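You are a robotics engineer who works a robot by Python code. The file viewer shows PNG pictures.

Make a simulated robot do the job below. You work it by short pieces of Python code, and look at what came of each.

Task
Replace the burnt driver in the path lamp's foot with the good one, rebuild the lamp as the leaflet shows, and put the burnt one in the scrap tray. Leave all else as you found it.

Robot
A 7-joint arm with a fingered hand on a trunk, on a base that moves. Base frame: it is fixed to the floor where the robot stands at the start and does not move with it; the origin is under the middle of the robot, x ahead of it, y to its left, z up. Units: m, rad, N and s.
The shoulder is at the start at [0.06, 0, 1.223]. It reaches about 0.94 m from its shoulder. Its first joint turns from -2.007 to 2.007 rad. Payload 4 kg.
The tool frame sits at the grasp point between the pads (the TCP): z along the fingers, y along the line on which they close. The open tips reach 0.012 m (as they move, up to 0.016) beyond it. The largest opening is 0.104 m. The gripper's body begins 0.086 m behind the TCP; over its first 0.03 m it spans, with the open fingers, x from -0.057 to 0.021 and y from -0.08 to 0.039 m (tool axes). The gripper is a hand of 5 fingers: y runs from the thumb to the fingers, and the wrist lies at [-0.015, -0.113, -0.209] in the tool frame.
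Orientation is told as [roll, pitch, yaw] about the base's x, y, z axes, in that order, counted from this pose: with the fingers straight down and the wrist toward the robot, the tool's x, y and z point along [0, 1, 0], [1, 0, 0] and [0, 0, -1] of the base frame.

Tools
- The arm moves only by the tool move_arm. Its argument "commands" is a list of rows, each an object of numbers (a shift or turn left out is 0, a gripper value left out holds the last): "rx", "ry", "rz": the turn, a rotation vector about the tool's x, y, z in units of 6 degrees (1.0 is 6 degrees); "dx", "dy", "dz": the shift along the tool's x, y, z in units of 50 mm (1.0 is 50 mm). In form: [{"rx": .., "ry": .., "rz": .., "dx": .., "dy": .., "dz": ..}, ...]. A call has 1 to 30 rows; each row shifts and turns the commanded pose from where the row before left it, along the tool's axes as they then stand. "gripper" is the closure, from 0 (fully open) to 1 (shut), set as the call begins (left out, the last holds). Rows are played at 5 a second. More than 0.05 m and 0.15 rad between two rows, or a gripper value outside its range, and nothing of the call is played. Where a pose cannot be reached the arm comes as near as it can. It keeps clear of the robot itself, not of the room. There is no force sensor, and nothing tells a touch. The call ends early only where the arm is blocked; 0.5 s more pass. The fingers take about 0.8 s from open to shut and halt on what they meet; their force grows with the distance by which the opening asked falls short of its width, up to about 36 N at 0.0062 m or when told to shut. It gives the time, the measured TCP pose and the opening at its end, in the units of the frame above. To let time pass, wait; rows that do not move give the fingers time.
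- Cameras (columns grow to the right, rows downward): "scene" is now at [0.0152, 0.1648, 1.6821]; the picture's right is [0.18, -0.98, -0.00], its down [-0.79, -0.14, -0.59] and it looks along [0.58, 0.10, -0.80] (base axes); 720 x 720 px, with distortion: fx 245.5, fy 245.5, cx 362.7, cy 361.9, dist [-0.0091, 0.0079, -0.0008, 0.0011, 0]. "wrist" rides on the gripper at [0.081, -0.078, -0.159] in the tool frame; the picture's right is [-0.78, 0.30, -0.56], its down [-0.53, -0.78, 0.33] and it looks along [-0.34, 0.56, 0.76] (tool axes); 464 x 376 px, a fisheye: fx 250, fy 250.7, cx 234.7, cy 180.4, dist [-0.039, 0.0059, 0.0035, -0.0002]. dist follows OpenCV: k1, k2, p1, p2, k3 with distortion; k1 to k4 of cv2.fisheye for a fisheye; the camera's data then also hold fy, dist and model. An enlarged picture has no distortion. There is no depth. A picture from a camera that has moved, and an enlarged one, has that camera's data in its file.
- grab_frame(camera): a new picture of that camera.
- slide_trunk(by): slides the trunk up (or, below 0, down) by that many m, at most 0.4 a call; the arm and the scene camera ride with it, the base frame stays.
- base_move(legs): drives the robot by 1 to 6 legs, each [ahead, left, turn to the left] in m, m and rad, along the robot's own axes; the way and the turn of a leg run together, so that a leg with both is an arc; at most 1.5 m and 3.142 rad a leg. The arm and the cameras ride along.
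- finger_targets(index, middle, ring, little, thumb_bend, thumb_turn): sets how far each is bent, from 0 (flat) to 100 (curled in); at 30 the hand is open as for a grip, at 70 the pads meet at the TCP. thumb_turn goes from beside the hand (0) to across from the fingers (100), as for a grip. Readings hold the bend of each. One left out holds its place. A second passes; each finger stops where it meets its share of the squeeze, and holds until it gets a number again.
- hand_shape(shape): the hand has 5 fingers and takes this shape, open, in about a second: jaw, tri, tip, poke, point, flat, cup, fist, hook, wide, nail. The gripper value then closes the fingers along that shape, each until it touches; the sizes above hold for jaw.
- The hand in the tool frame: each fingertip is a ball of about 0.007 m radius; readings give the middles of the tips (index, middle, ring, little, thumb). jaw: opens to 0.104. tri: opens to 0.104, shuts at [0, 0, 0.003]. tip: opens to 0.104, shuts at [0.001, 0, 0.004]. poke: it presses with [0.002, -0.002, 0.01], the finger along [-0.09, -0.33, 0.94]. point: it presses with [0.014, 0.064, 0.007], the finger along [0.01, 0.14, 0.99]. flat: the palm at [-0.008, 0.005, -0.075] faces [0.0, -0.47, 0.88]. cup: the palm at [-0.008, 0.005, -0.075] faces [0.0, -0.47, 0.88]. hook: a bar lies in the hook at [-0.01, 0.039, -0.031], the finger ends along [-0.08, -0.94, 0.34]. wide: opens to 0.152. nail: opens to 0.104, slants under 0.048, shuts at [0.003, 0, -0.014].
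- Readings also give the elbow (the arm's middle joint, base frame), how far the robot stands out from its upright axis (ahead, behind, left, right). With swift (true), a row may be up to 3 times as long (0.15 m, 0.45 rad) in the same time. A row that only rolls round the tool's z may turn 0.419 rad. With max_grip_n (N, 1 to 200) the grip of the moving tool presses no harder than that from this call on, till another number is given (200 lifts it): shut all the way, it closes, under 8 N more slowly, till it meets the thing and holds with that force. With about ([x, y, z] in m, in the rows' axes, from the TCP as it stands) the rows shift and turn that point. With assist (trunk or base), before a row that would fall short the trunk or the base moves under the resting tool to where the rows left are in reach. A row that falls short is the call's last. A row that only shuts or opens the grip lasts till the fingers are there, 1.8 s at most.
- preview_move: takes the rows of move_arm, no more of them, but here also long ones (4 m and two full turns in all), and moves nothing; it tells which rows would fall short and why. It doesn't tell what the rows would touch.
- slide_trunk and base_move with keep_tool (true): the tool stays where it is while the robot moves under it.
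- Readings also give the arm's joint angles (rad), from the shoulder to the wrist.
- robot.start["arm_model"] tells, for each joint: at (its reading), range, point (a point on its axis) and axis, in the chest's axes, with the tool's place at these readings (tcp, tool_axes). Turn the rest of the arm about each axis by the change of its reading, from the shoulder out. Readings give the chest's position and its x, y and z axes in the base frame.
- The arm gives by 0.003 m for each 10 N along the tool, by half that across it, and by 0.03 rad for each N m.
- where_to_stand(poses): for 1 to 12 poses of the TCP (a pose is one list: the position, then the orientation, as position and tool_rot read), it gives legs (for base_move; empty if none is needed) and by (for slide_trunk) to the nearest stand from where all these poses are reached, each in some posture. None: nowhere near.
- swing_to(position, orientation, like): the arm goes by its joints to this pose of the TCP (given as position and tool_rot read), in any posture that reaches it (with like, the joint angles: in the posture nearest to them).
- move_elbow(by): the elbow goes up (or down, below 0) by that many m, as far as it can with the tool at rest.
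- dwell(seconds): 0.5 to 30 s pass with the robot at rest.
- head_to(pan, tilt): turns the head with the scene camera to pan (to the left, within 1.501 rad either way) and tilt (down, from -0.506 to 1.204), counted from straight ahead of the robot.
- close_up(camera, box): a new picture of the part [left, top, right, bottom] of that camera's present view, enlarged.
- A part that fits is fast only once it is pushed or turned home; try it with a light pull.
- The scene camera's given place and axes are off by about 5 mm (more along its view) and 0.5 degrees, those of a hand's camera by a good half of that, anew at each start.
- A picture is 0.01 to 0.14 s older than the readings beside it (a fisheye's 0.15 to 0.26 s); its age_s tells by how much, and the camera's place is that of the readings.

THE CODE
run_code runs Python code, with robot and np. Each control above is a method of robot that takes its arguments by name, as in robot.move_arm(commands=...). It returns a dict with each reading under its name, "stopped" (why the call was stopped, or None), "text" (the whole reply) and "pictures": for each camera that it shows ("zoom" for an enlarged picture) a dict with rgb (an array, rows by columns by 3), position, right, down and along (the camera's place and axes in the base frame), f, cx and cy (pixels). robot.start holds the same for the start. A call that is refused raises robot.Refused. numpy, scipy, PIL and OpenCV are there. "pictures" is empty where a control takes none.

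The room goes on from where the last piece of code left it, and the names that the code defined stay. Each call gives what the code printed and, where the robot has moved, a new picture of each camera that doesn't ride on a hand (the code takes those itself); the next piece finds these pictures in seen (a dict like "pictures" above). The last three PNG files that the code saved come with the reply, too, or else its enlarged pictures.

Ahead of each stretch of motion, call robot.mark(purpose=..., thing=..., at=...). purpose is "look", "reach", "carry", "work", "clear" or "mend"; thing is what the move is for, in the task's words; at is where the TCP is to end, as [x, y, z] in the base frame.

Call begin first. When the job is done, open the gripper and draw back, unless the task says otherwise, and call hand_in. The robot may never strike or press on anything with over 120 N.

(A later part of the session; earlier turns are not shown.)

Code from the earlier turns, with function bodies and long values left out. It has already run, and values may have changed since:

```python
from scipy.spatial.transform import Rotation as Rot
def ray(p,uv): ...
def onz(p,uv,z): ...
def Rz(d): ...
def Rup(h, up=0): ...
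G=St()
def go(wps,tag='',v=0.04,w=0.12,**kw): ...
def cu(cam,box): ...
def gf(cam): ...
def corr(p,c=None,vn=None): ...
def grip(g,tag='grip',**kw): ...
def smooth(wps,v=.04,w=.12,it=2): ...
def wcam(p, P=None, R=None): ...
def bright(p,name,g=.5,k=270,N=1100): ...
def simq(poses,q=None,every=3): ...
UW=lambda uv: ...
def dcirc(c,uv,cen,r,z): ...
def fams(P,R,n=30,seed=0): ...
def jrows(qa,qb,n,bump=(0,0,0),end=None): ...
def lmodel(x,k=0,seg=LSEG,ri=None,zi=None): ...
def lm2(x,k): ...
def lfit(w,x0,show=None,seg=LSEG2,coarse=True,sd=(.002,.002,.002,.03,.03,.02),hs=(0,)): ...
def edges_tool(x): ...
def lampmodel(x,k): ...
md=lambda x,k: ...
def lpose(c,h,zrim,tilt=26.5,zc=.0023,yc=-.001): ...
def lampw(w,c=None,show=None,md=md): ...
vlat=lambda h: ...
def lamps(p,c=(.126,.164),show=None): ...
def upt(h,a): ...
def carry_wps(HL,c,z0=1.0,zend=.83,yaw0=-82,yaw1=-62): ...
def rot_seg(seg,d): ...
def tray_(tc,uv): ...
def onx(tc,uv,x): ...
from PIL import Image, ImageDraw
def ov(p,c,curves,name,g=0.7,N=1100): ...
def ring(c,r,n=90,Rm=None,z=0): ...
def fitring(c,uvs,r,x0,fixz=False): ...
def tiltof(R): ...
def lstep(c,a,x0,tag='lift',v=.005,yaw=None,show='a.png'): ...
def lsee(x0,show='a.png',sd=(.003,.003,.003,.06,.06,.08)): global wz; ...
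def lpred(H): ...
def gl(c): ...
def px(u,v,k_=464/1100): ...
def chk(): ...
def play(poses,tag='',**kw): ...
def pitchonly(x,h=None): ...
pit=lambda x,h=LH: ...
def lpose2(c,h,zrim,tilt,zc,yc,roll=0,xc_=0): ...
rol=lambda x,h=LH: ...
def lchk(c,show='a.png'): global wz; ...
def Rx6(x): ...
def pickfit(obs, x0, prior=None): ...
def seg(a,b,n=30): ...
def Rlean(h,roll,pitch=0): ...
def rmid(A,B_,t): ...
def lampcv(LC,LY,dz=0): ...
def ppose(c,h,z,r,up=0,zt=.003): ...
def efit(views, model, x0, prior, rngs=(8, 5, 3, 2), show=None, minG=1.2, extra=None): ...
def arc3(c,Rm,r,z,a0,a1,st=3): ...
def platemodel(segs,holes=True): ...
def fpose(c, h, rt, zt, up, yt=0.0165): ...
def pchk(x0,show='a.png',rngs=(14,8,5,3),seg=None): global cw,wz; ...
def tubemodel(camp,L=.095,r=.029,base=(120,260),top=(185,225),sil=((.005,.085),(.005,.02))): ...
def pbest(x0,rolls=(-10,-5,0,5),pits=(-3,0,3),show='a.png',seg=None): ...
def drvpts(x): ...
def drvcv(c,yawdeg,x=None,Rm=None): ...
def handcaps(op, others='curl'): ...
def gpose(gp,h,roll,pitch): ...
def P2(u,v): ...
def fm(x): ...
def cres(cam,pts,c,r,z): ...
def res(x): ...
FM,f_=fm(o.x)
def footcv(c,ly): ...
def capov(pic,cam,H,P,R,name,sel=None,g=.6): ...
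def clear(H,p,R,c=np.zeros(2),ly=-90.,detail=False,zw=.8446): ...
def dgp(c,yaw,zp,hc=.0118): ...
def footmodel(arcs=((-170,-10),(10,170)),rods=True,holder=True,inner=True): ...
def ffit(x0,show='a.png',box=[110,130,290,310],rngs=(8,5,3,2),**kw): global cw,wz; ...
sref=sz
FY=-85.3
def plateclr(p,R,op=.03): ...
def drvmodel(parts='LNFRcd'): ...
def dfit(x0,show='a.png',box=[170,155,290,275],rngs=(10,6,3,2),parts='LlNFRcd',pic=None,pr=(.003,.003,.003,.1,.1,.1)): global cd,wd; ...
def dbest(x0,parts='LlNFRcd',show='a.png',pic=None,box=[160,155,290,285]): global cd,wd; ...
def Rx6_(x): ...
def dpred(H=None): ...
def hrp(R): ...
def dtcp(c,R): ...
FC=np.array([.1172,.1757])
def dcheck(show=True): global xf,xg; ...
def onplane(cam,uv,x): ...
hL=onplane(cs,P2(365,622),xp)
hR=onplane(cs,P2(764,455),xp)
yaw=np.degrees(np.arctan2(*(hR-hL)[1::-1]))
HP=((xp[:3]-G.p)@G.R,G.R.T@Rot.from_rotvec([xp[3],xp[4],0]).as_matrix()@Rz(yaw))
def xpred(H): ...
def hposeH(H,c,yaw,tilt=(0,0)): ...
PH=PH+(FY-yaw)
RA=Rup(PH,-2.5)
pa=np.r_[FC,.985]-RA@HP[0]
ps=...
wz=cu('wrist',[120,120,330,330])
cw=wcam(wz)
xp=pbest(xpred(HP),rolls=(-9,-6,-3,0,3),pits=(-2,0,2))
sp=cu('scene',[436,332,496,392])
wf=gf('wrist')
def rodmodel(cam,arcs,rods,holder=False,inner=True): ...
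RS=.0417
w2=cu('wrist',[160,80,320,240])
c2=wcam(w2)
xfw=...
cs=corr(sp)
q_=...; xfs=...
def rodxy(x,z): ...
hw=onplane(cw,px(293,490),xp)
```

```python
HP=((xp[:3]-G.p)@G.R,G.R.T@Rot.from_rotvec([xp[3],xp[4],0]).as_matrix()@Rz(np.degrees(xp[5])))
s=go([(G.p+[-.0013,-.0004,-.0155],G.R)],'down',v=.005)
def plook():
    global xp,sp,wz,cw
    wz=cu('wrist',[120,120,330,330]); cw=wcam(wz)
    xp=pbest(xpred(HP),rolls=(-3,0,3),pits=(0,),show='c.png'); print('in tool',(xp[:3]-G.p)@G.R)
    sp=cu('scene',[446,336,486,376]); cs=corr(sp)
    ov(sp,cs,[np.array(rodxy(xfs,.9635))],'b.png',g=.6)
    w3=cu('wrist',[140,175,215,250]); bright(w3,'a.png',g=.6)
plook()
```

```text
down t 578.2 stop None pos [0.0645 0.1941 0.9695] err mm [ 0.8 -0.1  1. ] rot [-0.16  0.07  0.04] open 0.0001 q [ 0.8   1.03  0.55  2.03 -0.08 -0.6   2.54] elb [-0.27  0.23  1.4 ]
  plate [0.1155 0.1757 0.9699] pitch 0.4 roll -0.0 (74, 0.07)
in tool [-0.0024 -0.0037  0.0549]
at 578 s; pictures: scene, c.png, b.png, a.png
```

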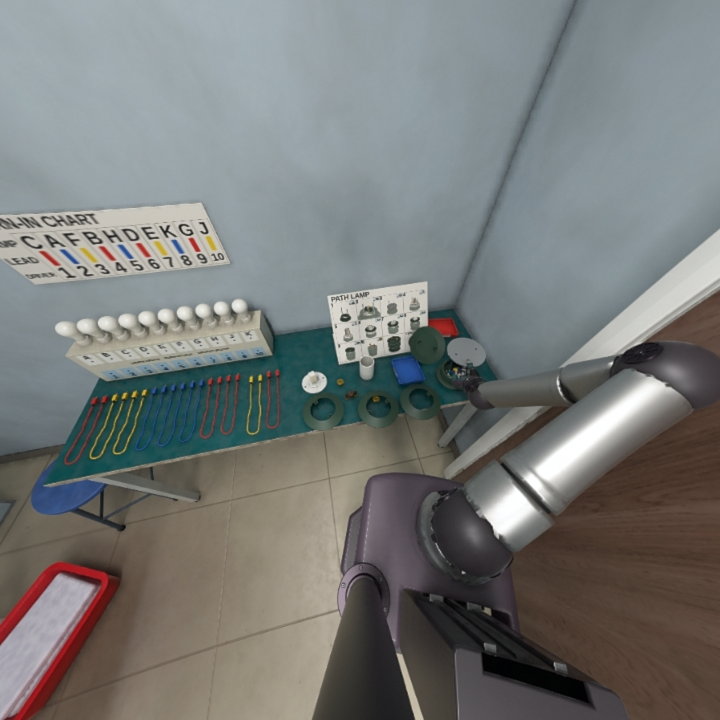

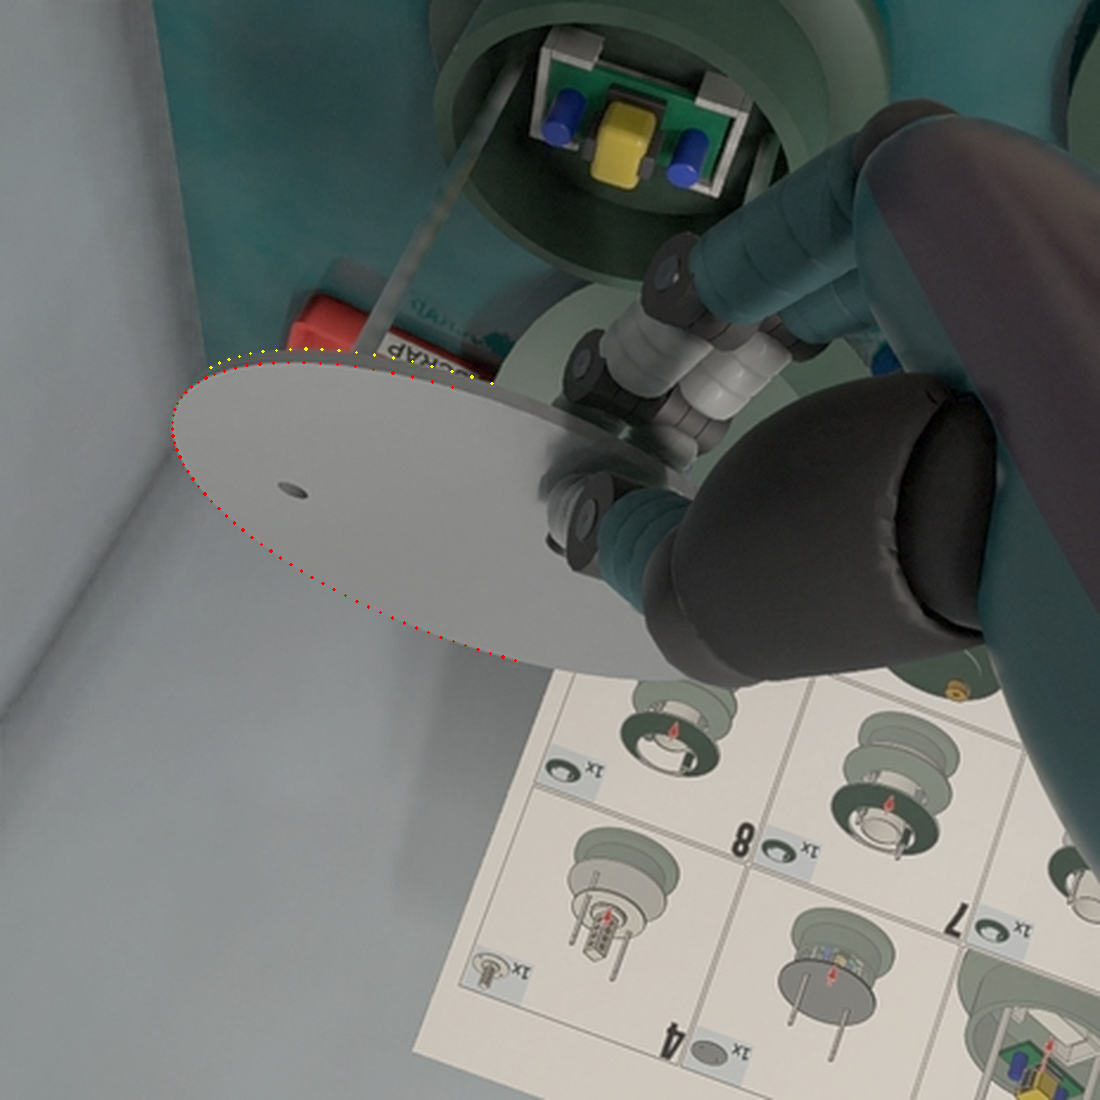

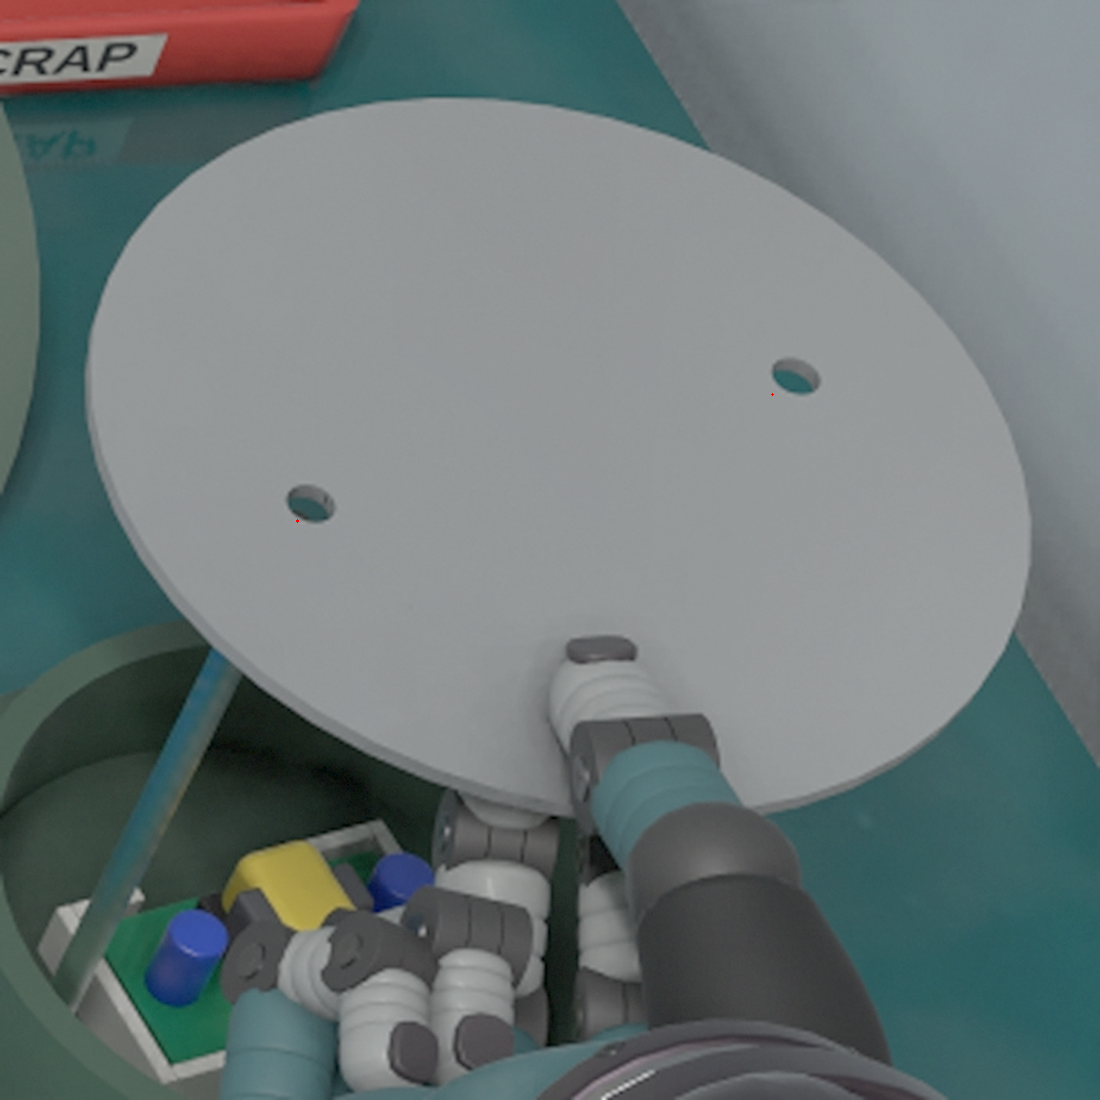

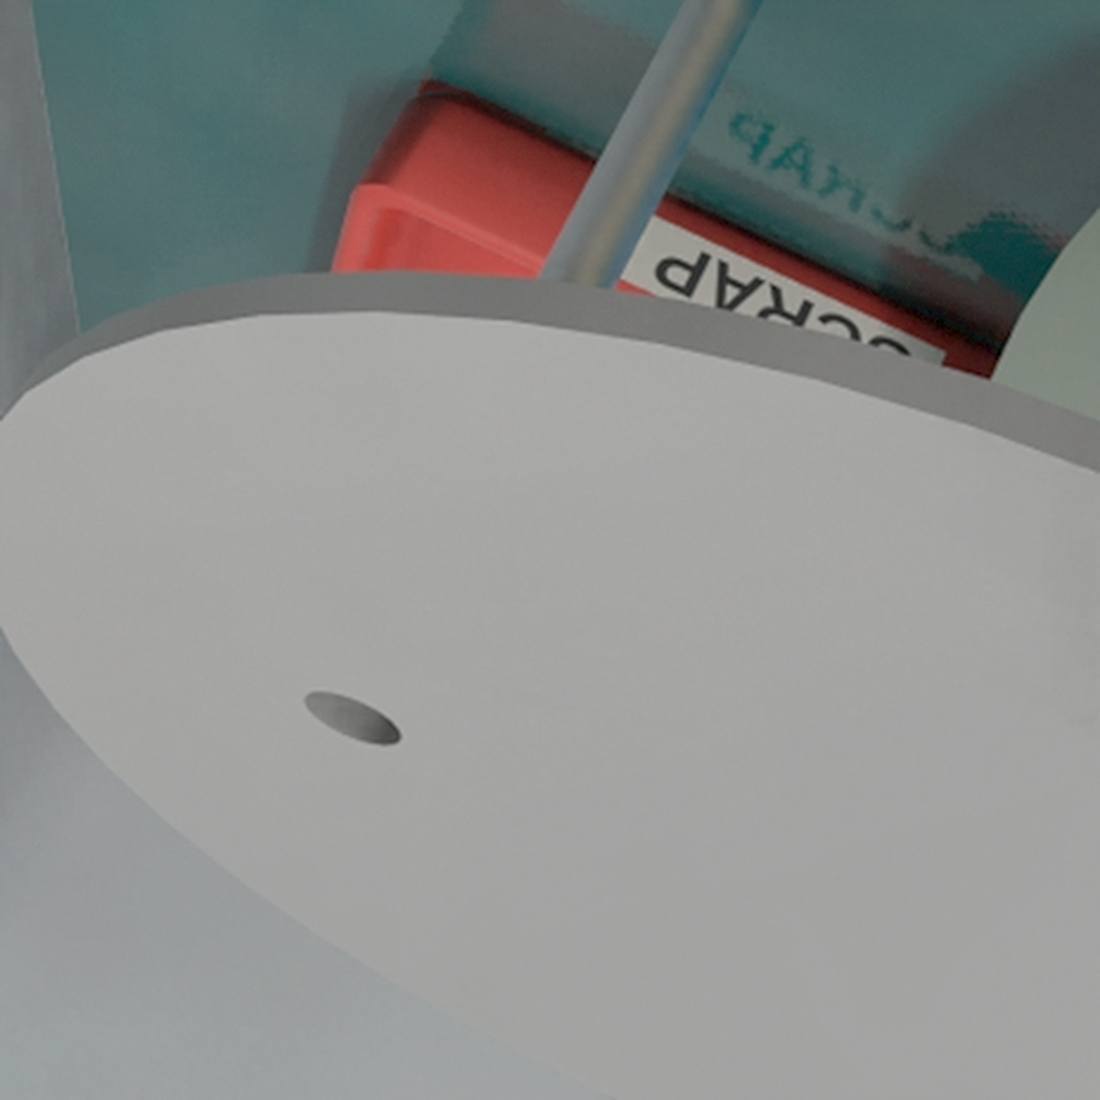

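```python
cr=corr(sref)
tl,tr=[onz(cr,P2(*h),.9635) for h in[(481,468),(790,388)]]
print(tl,tr,np.linalg.norm(tl-tr),np.degrees(np.arctan2(*(tr-tl)[1::-1])))
print(rodxy(xfs,.9635))
cs=corr(sp)
for z in(.967,.969,.971):
    a,b=[onz(cs,P2(*h),z) for h in[(311,503),(796,376)]]; print(z,np.round(a,4),np.round(b,4),round(np.linalg.norm(a-b),4),round(np.degrees(np.arctan2(*(b-a)[1::-1])),1))
w2=cu('wrist',[160,80,320,240]); c2=wcam(w2)
xfw,q_=efit([(w2,c2)],rodmodel(c2,[(-180,110)],[(1,.85,.925)]),np.r_[xfw[:3],np.radians(FY),0,0],[.004,.004,.003,.003,.004,.004],rngs=(6,3,2),show=['a.png'])
print('wrist foot',np.round(xfw[:3],4),np.degrees(xfw[3:]),q_,rodxy(xfw,.9635),'hole',onplane(wcam(wz),px(293,490),xp))
```

```text
[0.1155 0.2161 0.9635] [0.1223 0.1325 0.9635] 0.0839057772881456 -85.32722421613308
[array([0.1155, 0.2153, 0.9635]), array([0.123 , 0.1323, 0.9635])]
0.967 [0.1159 0.2139 0.967 ] [0.1231 0.1295 0.967 ] 0.0847 -85.1
0.969 [0.1146 0.2152 0.969 ] [0.1217 0.131  0.969 ] 0.0845 -85.1
0.971 [0.1132 0.2164 0.971 ] [0.1204 0.1325 0.971 ] 0.0843 -85.1
wrist foot [0.1156 0.1758 0.8459] [-85.3536   0.8004   0.0719] (182, 0.28) [array([0.1124, 0.2157, 0.9641]), array([0.1191, 0.1326, 0.9629])] hole [0.1188 0.1339 0.97  ]
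at 578 s; pictures: a.png
```

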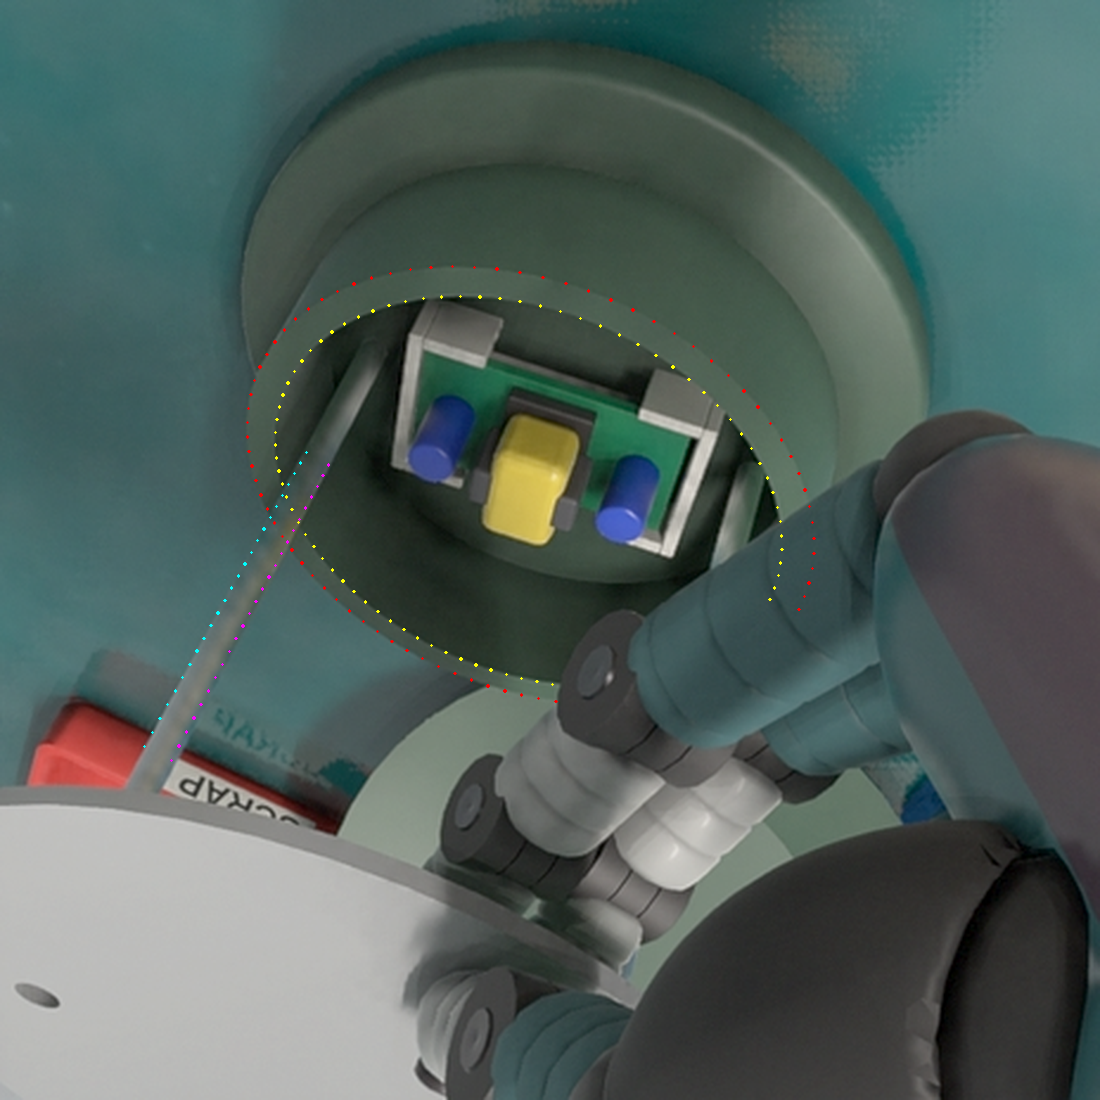

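```python
s=go([(G.p+[.0007,0,-.001],G.R,.002),(G.p+[.0007,0,-.0095],G.R)],'thread',v=.002)
plook()
```

```text
thread t 579.8 stop None pos [0.0658 0.1941 0.9589] err mm [ 1.5  0.  -0.1] rot [-0.17 -0.05  0.1 ] open 0.0001 q [ 0.79  1.07  0.54  2.01 -0.09 -0.61  2.53] elb [-0.27  0.22  1.39]
  plate [0.1163 0.1759 0.9611] pitch 1.2 roll -0.6 (75, 0.04)
in tool [-0.0026 -0.0045  0.0549]
at 580 s; pictures: scene, c.png, b.png, a.png
```

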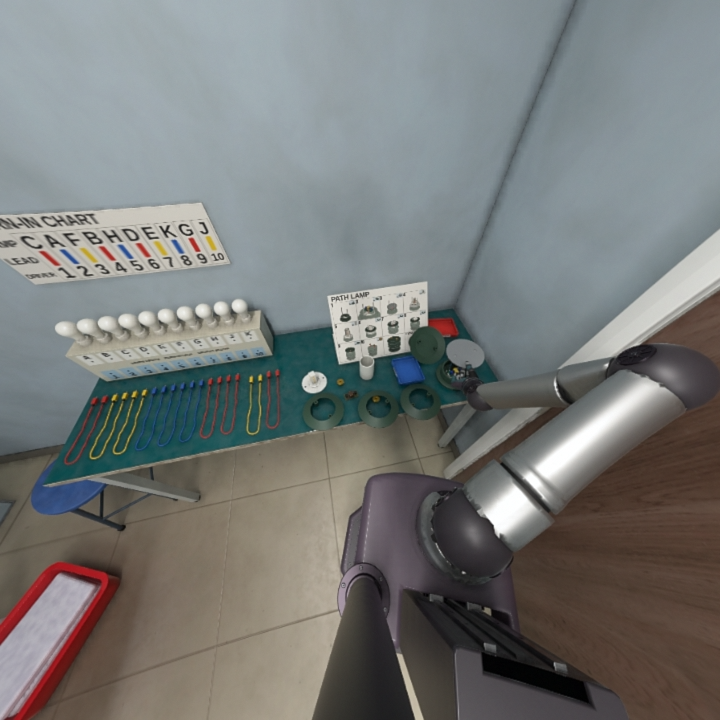

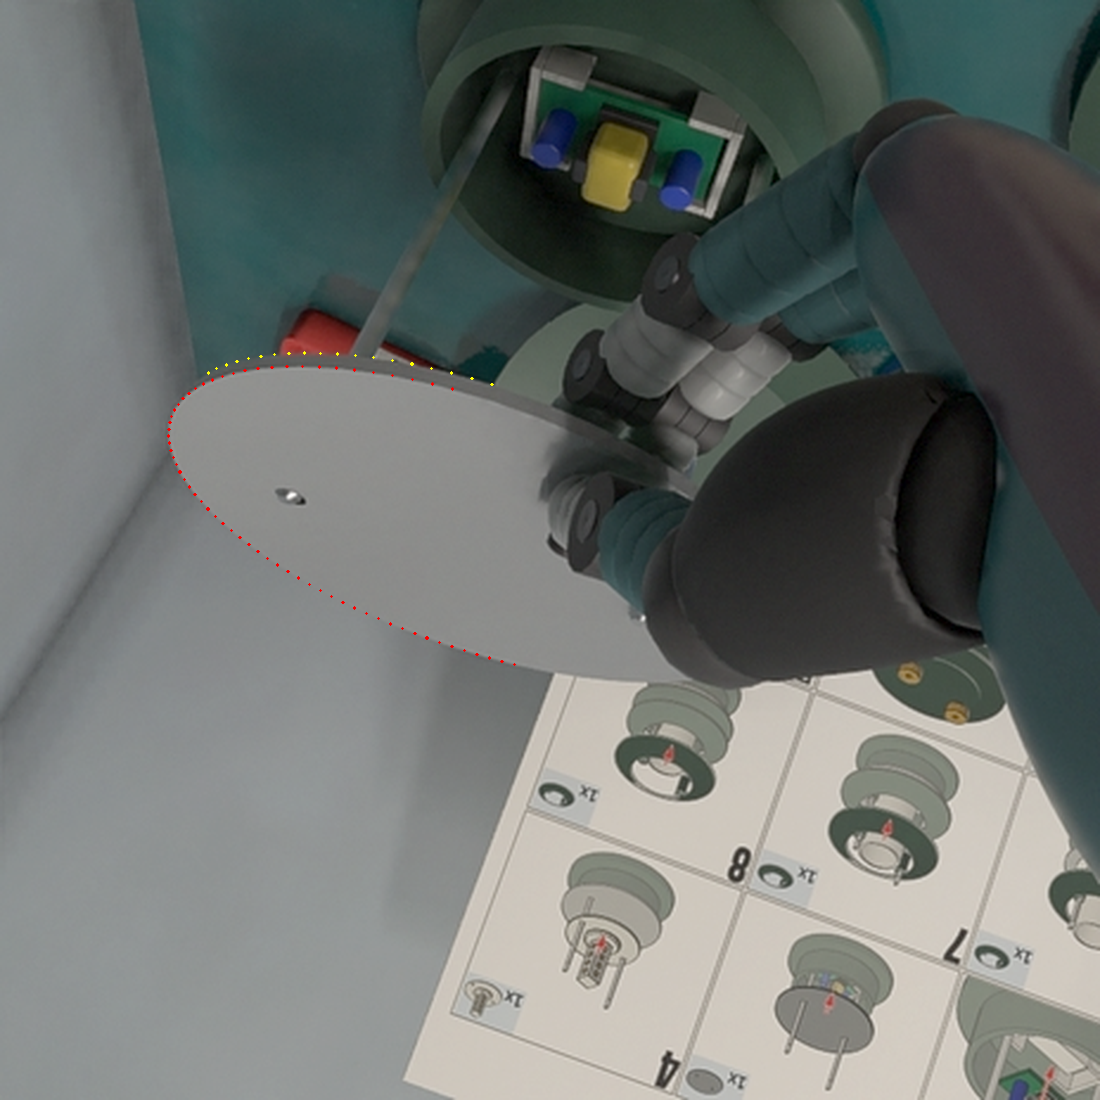

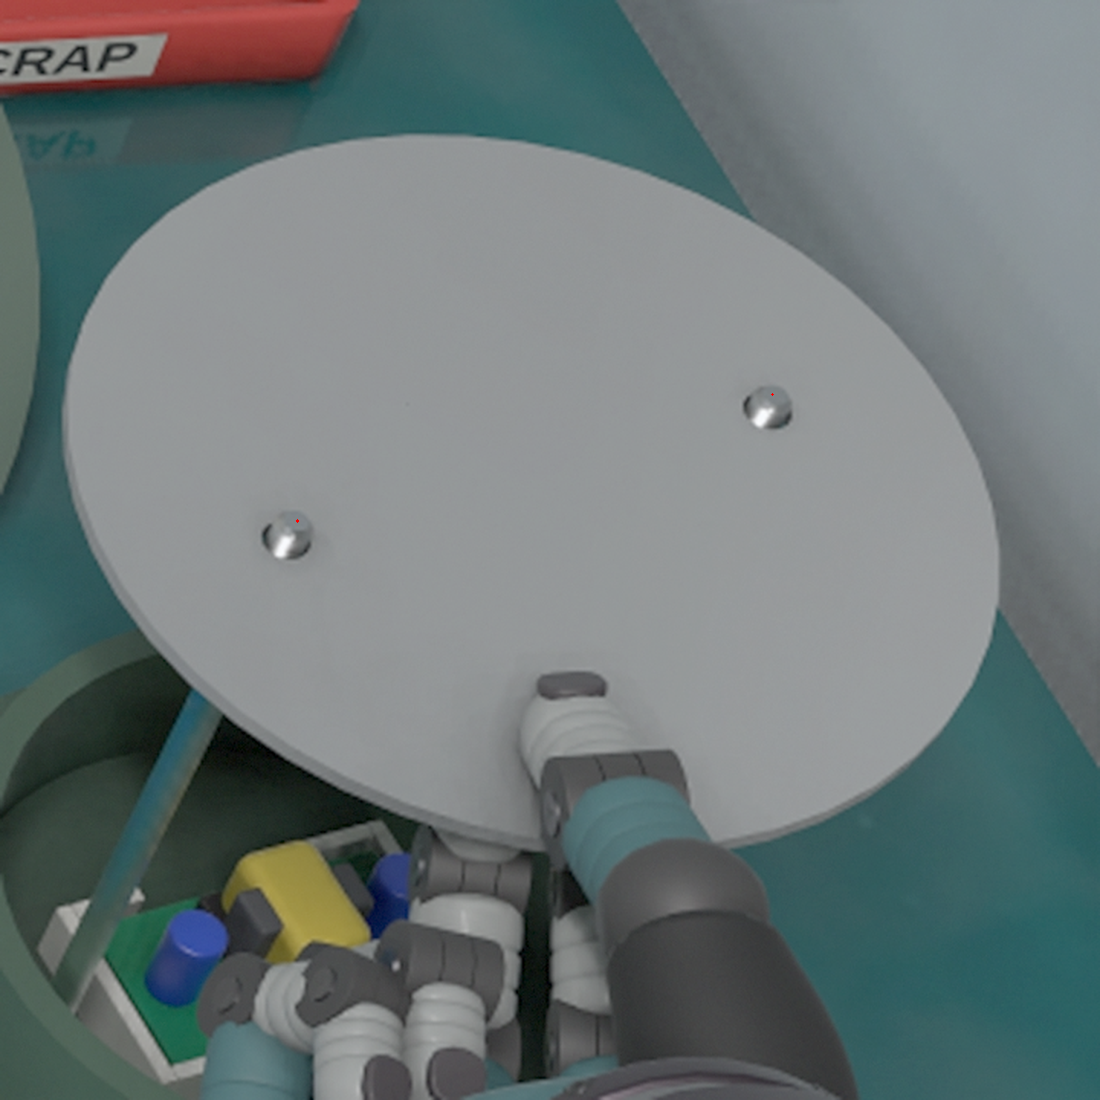

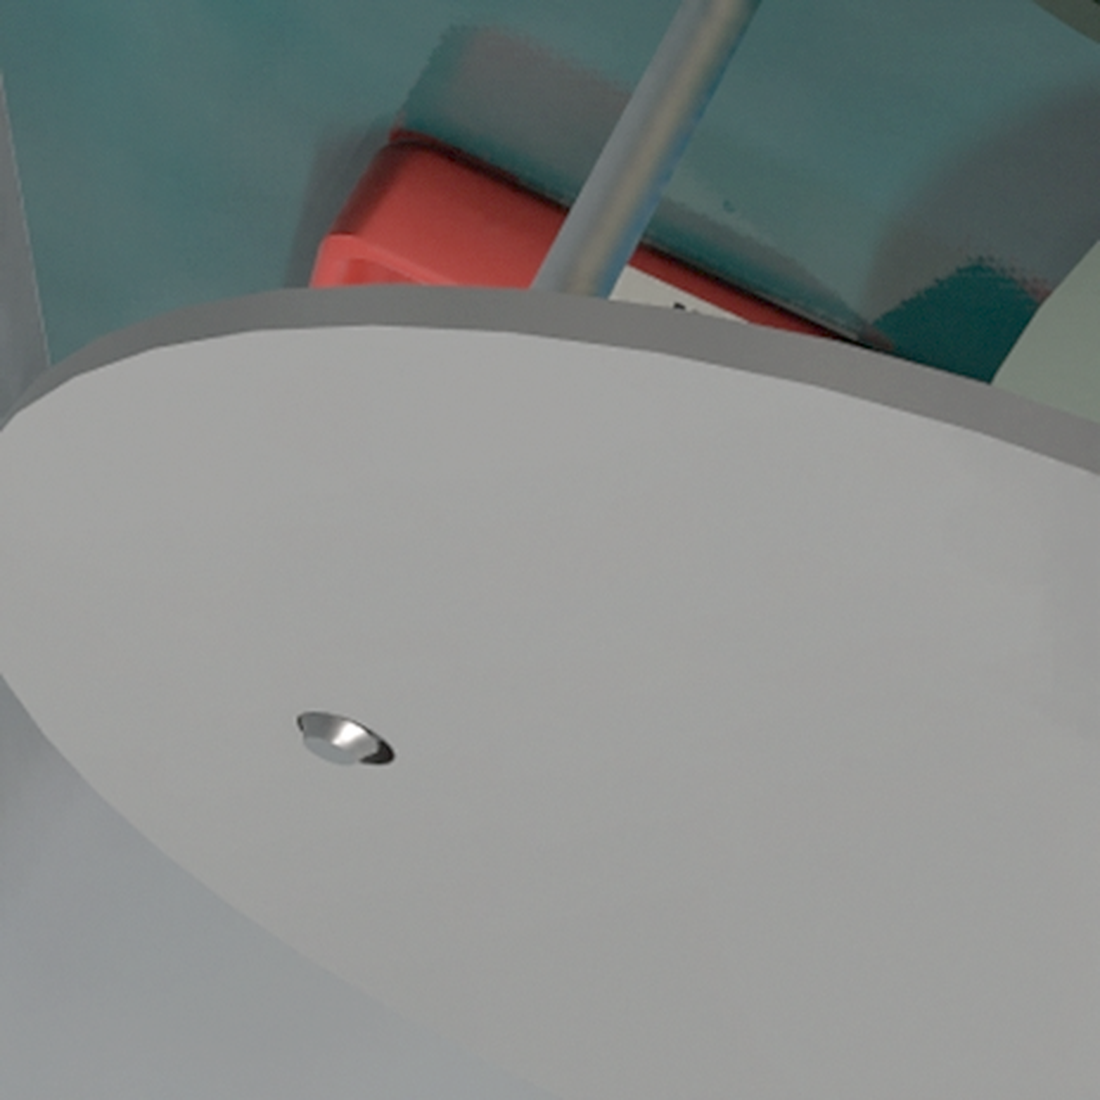

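```python
HP=((xp[:3]-G.p)@G.R,G.R.T@Rot.from_rotvec([xp[3],xp[4],0]).as_matrix()@Rz(np.degrees(xp[5])))
PCc=xp[:2]+[0,-.0004]
def ppH(z,up): R=Rup(PH,up); return np.r_[PCc,z]-R@HP[0],R
s=go([(*ppH(.95,-3),.004),(*ppH(.882,-5),.008)],'slide')
wz=cu('wrist',[120,120,330,330]); cw=wcam(wz)
xp=pbest(xpred(HP),rolls=(-3,0,3),pits=(0,),show='a.png'); print('in tool',(xp[:3]-G.p)@G.R)
sp=cu('scene',[430,345,480,395]); cs=corr(sp); ov(sp,cs,[np.array(rodxy(xfs,.9635))],'b.png',g=.6)
```

```text
slide t 582.7 stop None pos [0.0652 0.1936 0.8836] err mm [ 0.9 -0.1  1.3] rot [-0.07  0.12  0.04] open 0.0001 q [ 0.75  1.26  0.48  1.89 -0.13 -0.65  2.52] elb [-0.25  0.21  1.33]
  plate [0.1167 0.1757 0.8776] pitch 0.2 roll -9.3 (50, 0.36)
in tool [-0.0029 -0.0001  0.0555]
at 583 s; pictures: scene, a.png, b.png
```

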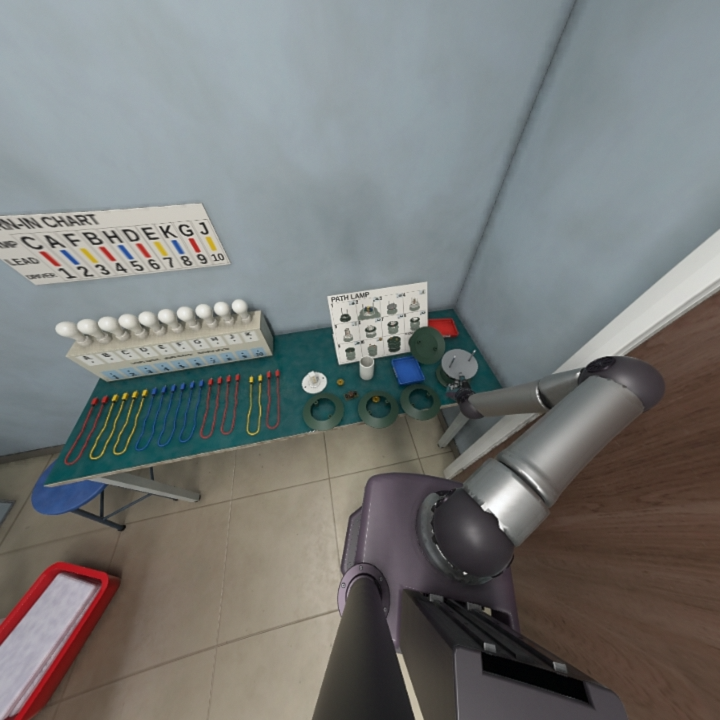

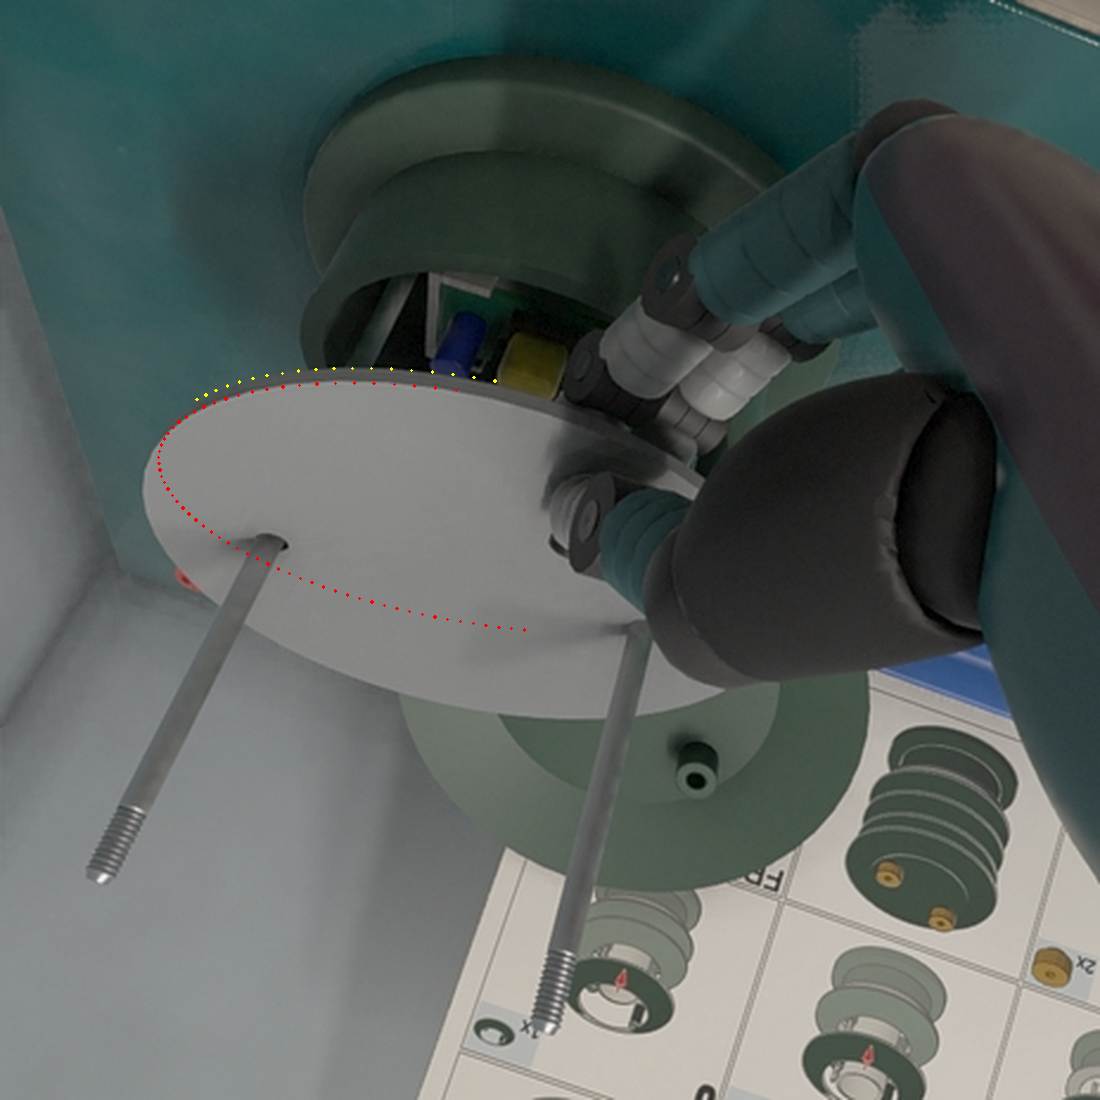

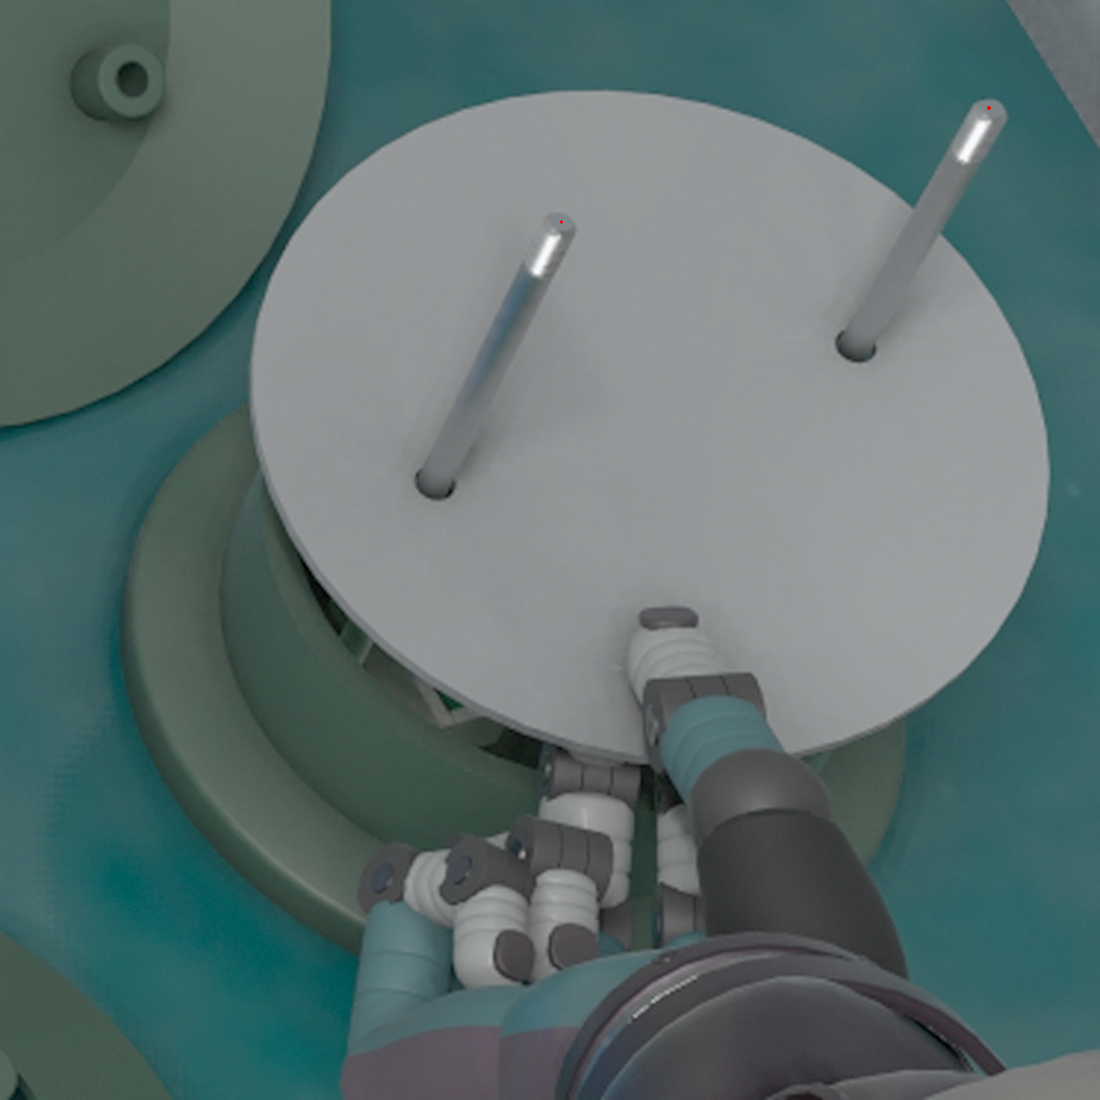

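```python
x0=xpred(HP); xp=pbest(x0,rolls=(-4,-2,0,2),pits=(5,7,9,11),show='c.png'); print('in tool',(xp[:3]-G.p)@G.R)
HP=((xp[:3]-G.p)@G.R,G.R.T@Rot.from_rotvec([xp[3],xp[4],0]).as_matrix()@Rz(np.degrees(xp[5])))
tips=np.array(G.s['fingertips']); W=G.p+tips@G.R.T; print(W[:2],np.linalg.norm(W[:2,:2]-PCc,axis=1))
for z in(.864,.866):
    p_,R_=ppH(z,-10); W=p_+tips@R_.T; print(z,p_,W[:2,2],np.linalg.norm(W[:2,:2]-PCc,axis=1))
print(fpose(PCc,PH,.053,.8575,-10)[0])
```

```text
plate [0.1161 0.1762 0.8895] pitch 6.8 roll -2.3 (80, 0.05)
in tool [-0.0031 -0.0119  0.0537]
[[0.063  0.1851 0.8767]
 [0.0713 0.2005 0.8758]] [0.0542 0.0515]
0.864 [0.0642 0.1931 0.8616] [0.8559 0.8548] [0.0547 0.0519]
0.866 [0.0642 0.1931 0.8636] [0.8579 0.8568] [0.0547 0.0519]
[0.0663 0.1957 0.8744]
at 583 s; pictures: c.png
```

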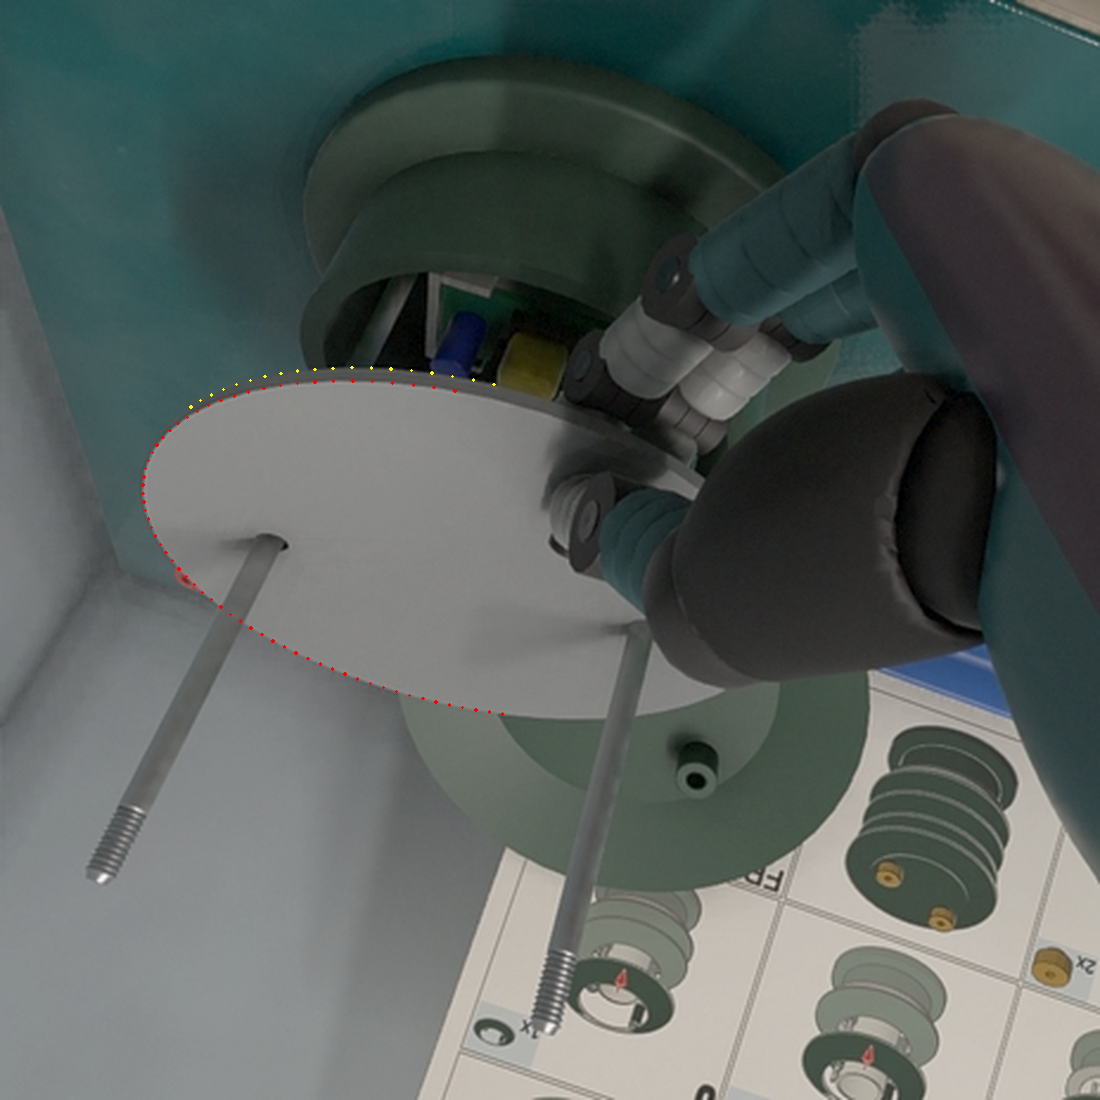

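```python
p_,R_=ppH(.8735+.0024,-10); print(p_)
s=go([(p_,R_)],'lower',v=.004,w=.03)
s=grip(.92); s=grip(.83)
wz=cu('wrist',[120,120,330,330]); cw=wcam(wz); bright(wz,'a.png',g=.55)
sp=cu('scene',[430,345,480,395]); cs=corr(sp); ov(sp,cs,[np.array(rodxy(xfs,.9635))],'b.png',g=.6)
tips=np.array(G.s['fingertips']); W=G.p+tips@G.R.T; print(W[:2],np.linalg.norm(W[:2,:2]-PCc,axis=1))
```

```text
[0.0642 0.1931 0.8735]
lower t 584.0 stop None pos [0.0656 0.1946 0.8754] err mm [1.4 1.5 1.9] rot [-0.1  -0.25  0.04] open 0.0001 q [ 0.71  1.23  0.46  1.87 -0.04 -0.55  2.5 ] elb [-0.23  0.21  1.34]
grip t 585.1 stop None pos [0.0642 0.1945 0.8746] err mm [0.  1.4 1.1] rot [ 0.13 -0.04  0.03] open 0.0095 q [ 0.71  1.23  0.46  1.87 -0.04 -0.55  2.5 ] elb [-0.23  0.21  1.34]
   tips [[0.0094, 0.0091, 0.0026], [-0.009, 0.0101, 0.004], [-0.0252, -0.0038, -0.0661], [-0.0369, -0.0046, -0.0715], [-0.0022, -0.0097, 0.0021]] [69.0, 68.0, 100.0, 100.0, 66.0, 100.0]
grip t 585.9 stop None pos [0.0645 0.1944 0.8745] err mm [0.3 1.3 1. ] rot [ 0.13 -0.04  0.03] open 0.0199 q [ 0.71  1.23  0.46  1.87 -0.04 -0.55  2.5 ] elb [-0.23  0.21  1.34]
   tips [[0.0088, 0.0158, 0.0039], [-0.0088, 0.0159, 0.0042], [-0.0248, -0.0069, -0.0555], [-0.0353, -0.0081, -0.0634], [0.0005, -0.017, 0.0023]] [63.0, 63.0, 95.0, 97.0, 62.0, 100.0]
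[[0.0619 0.1846 0.8573]
 [0.0688 0.2008 0.8571]] [0.0552 0.0539]
at 586 s; pictures: scene, a.png, b.png
```

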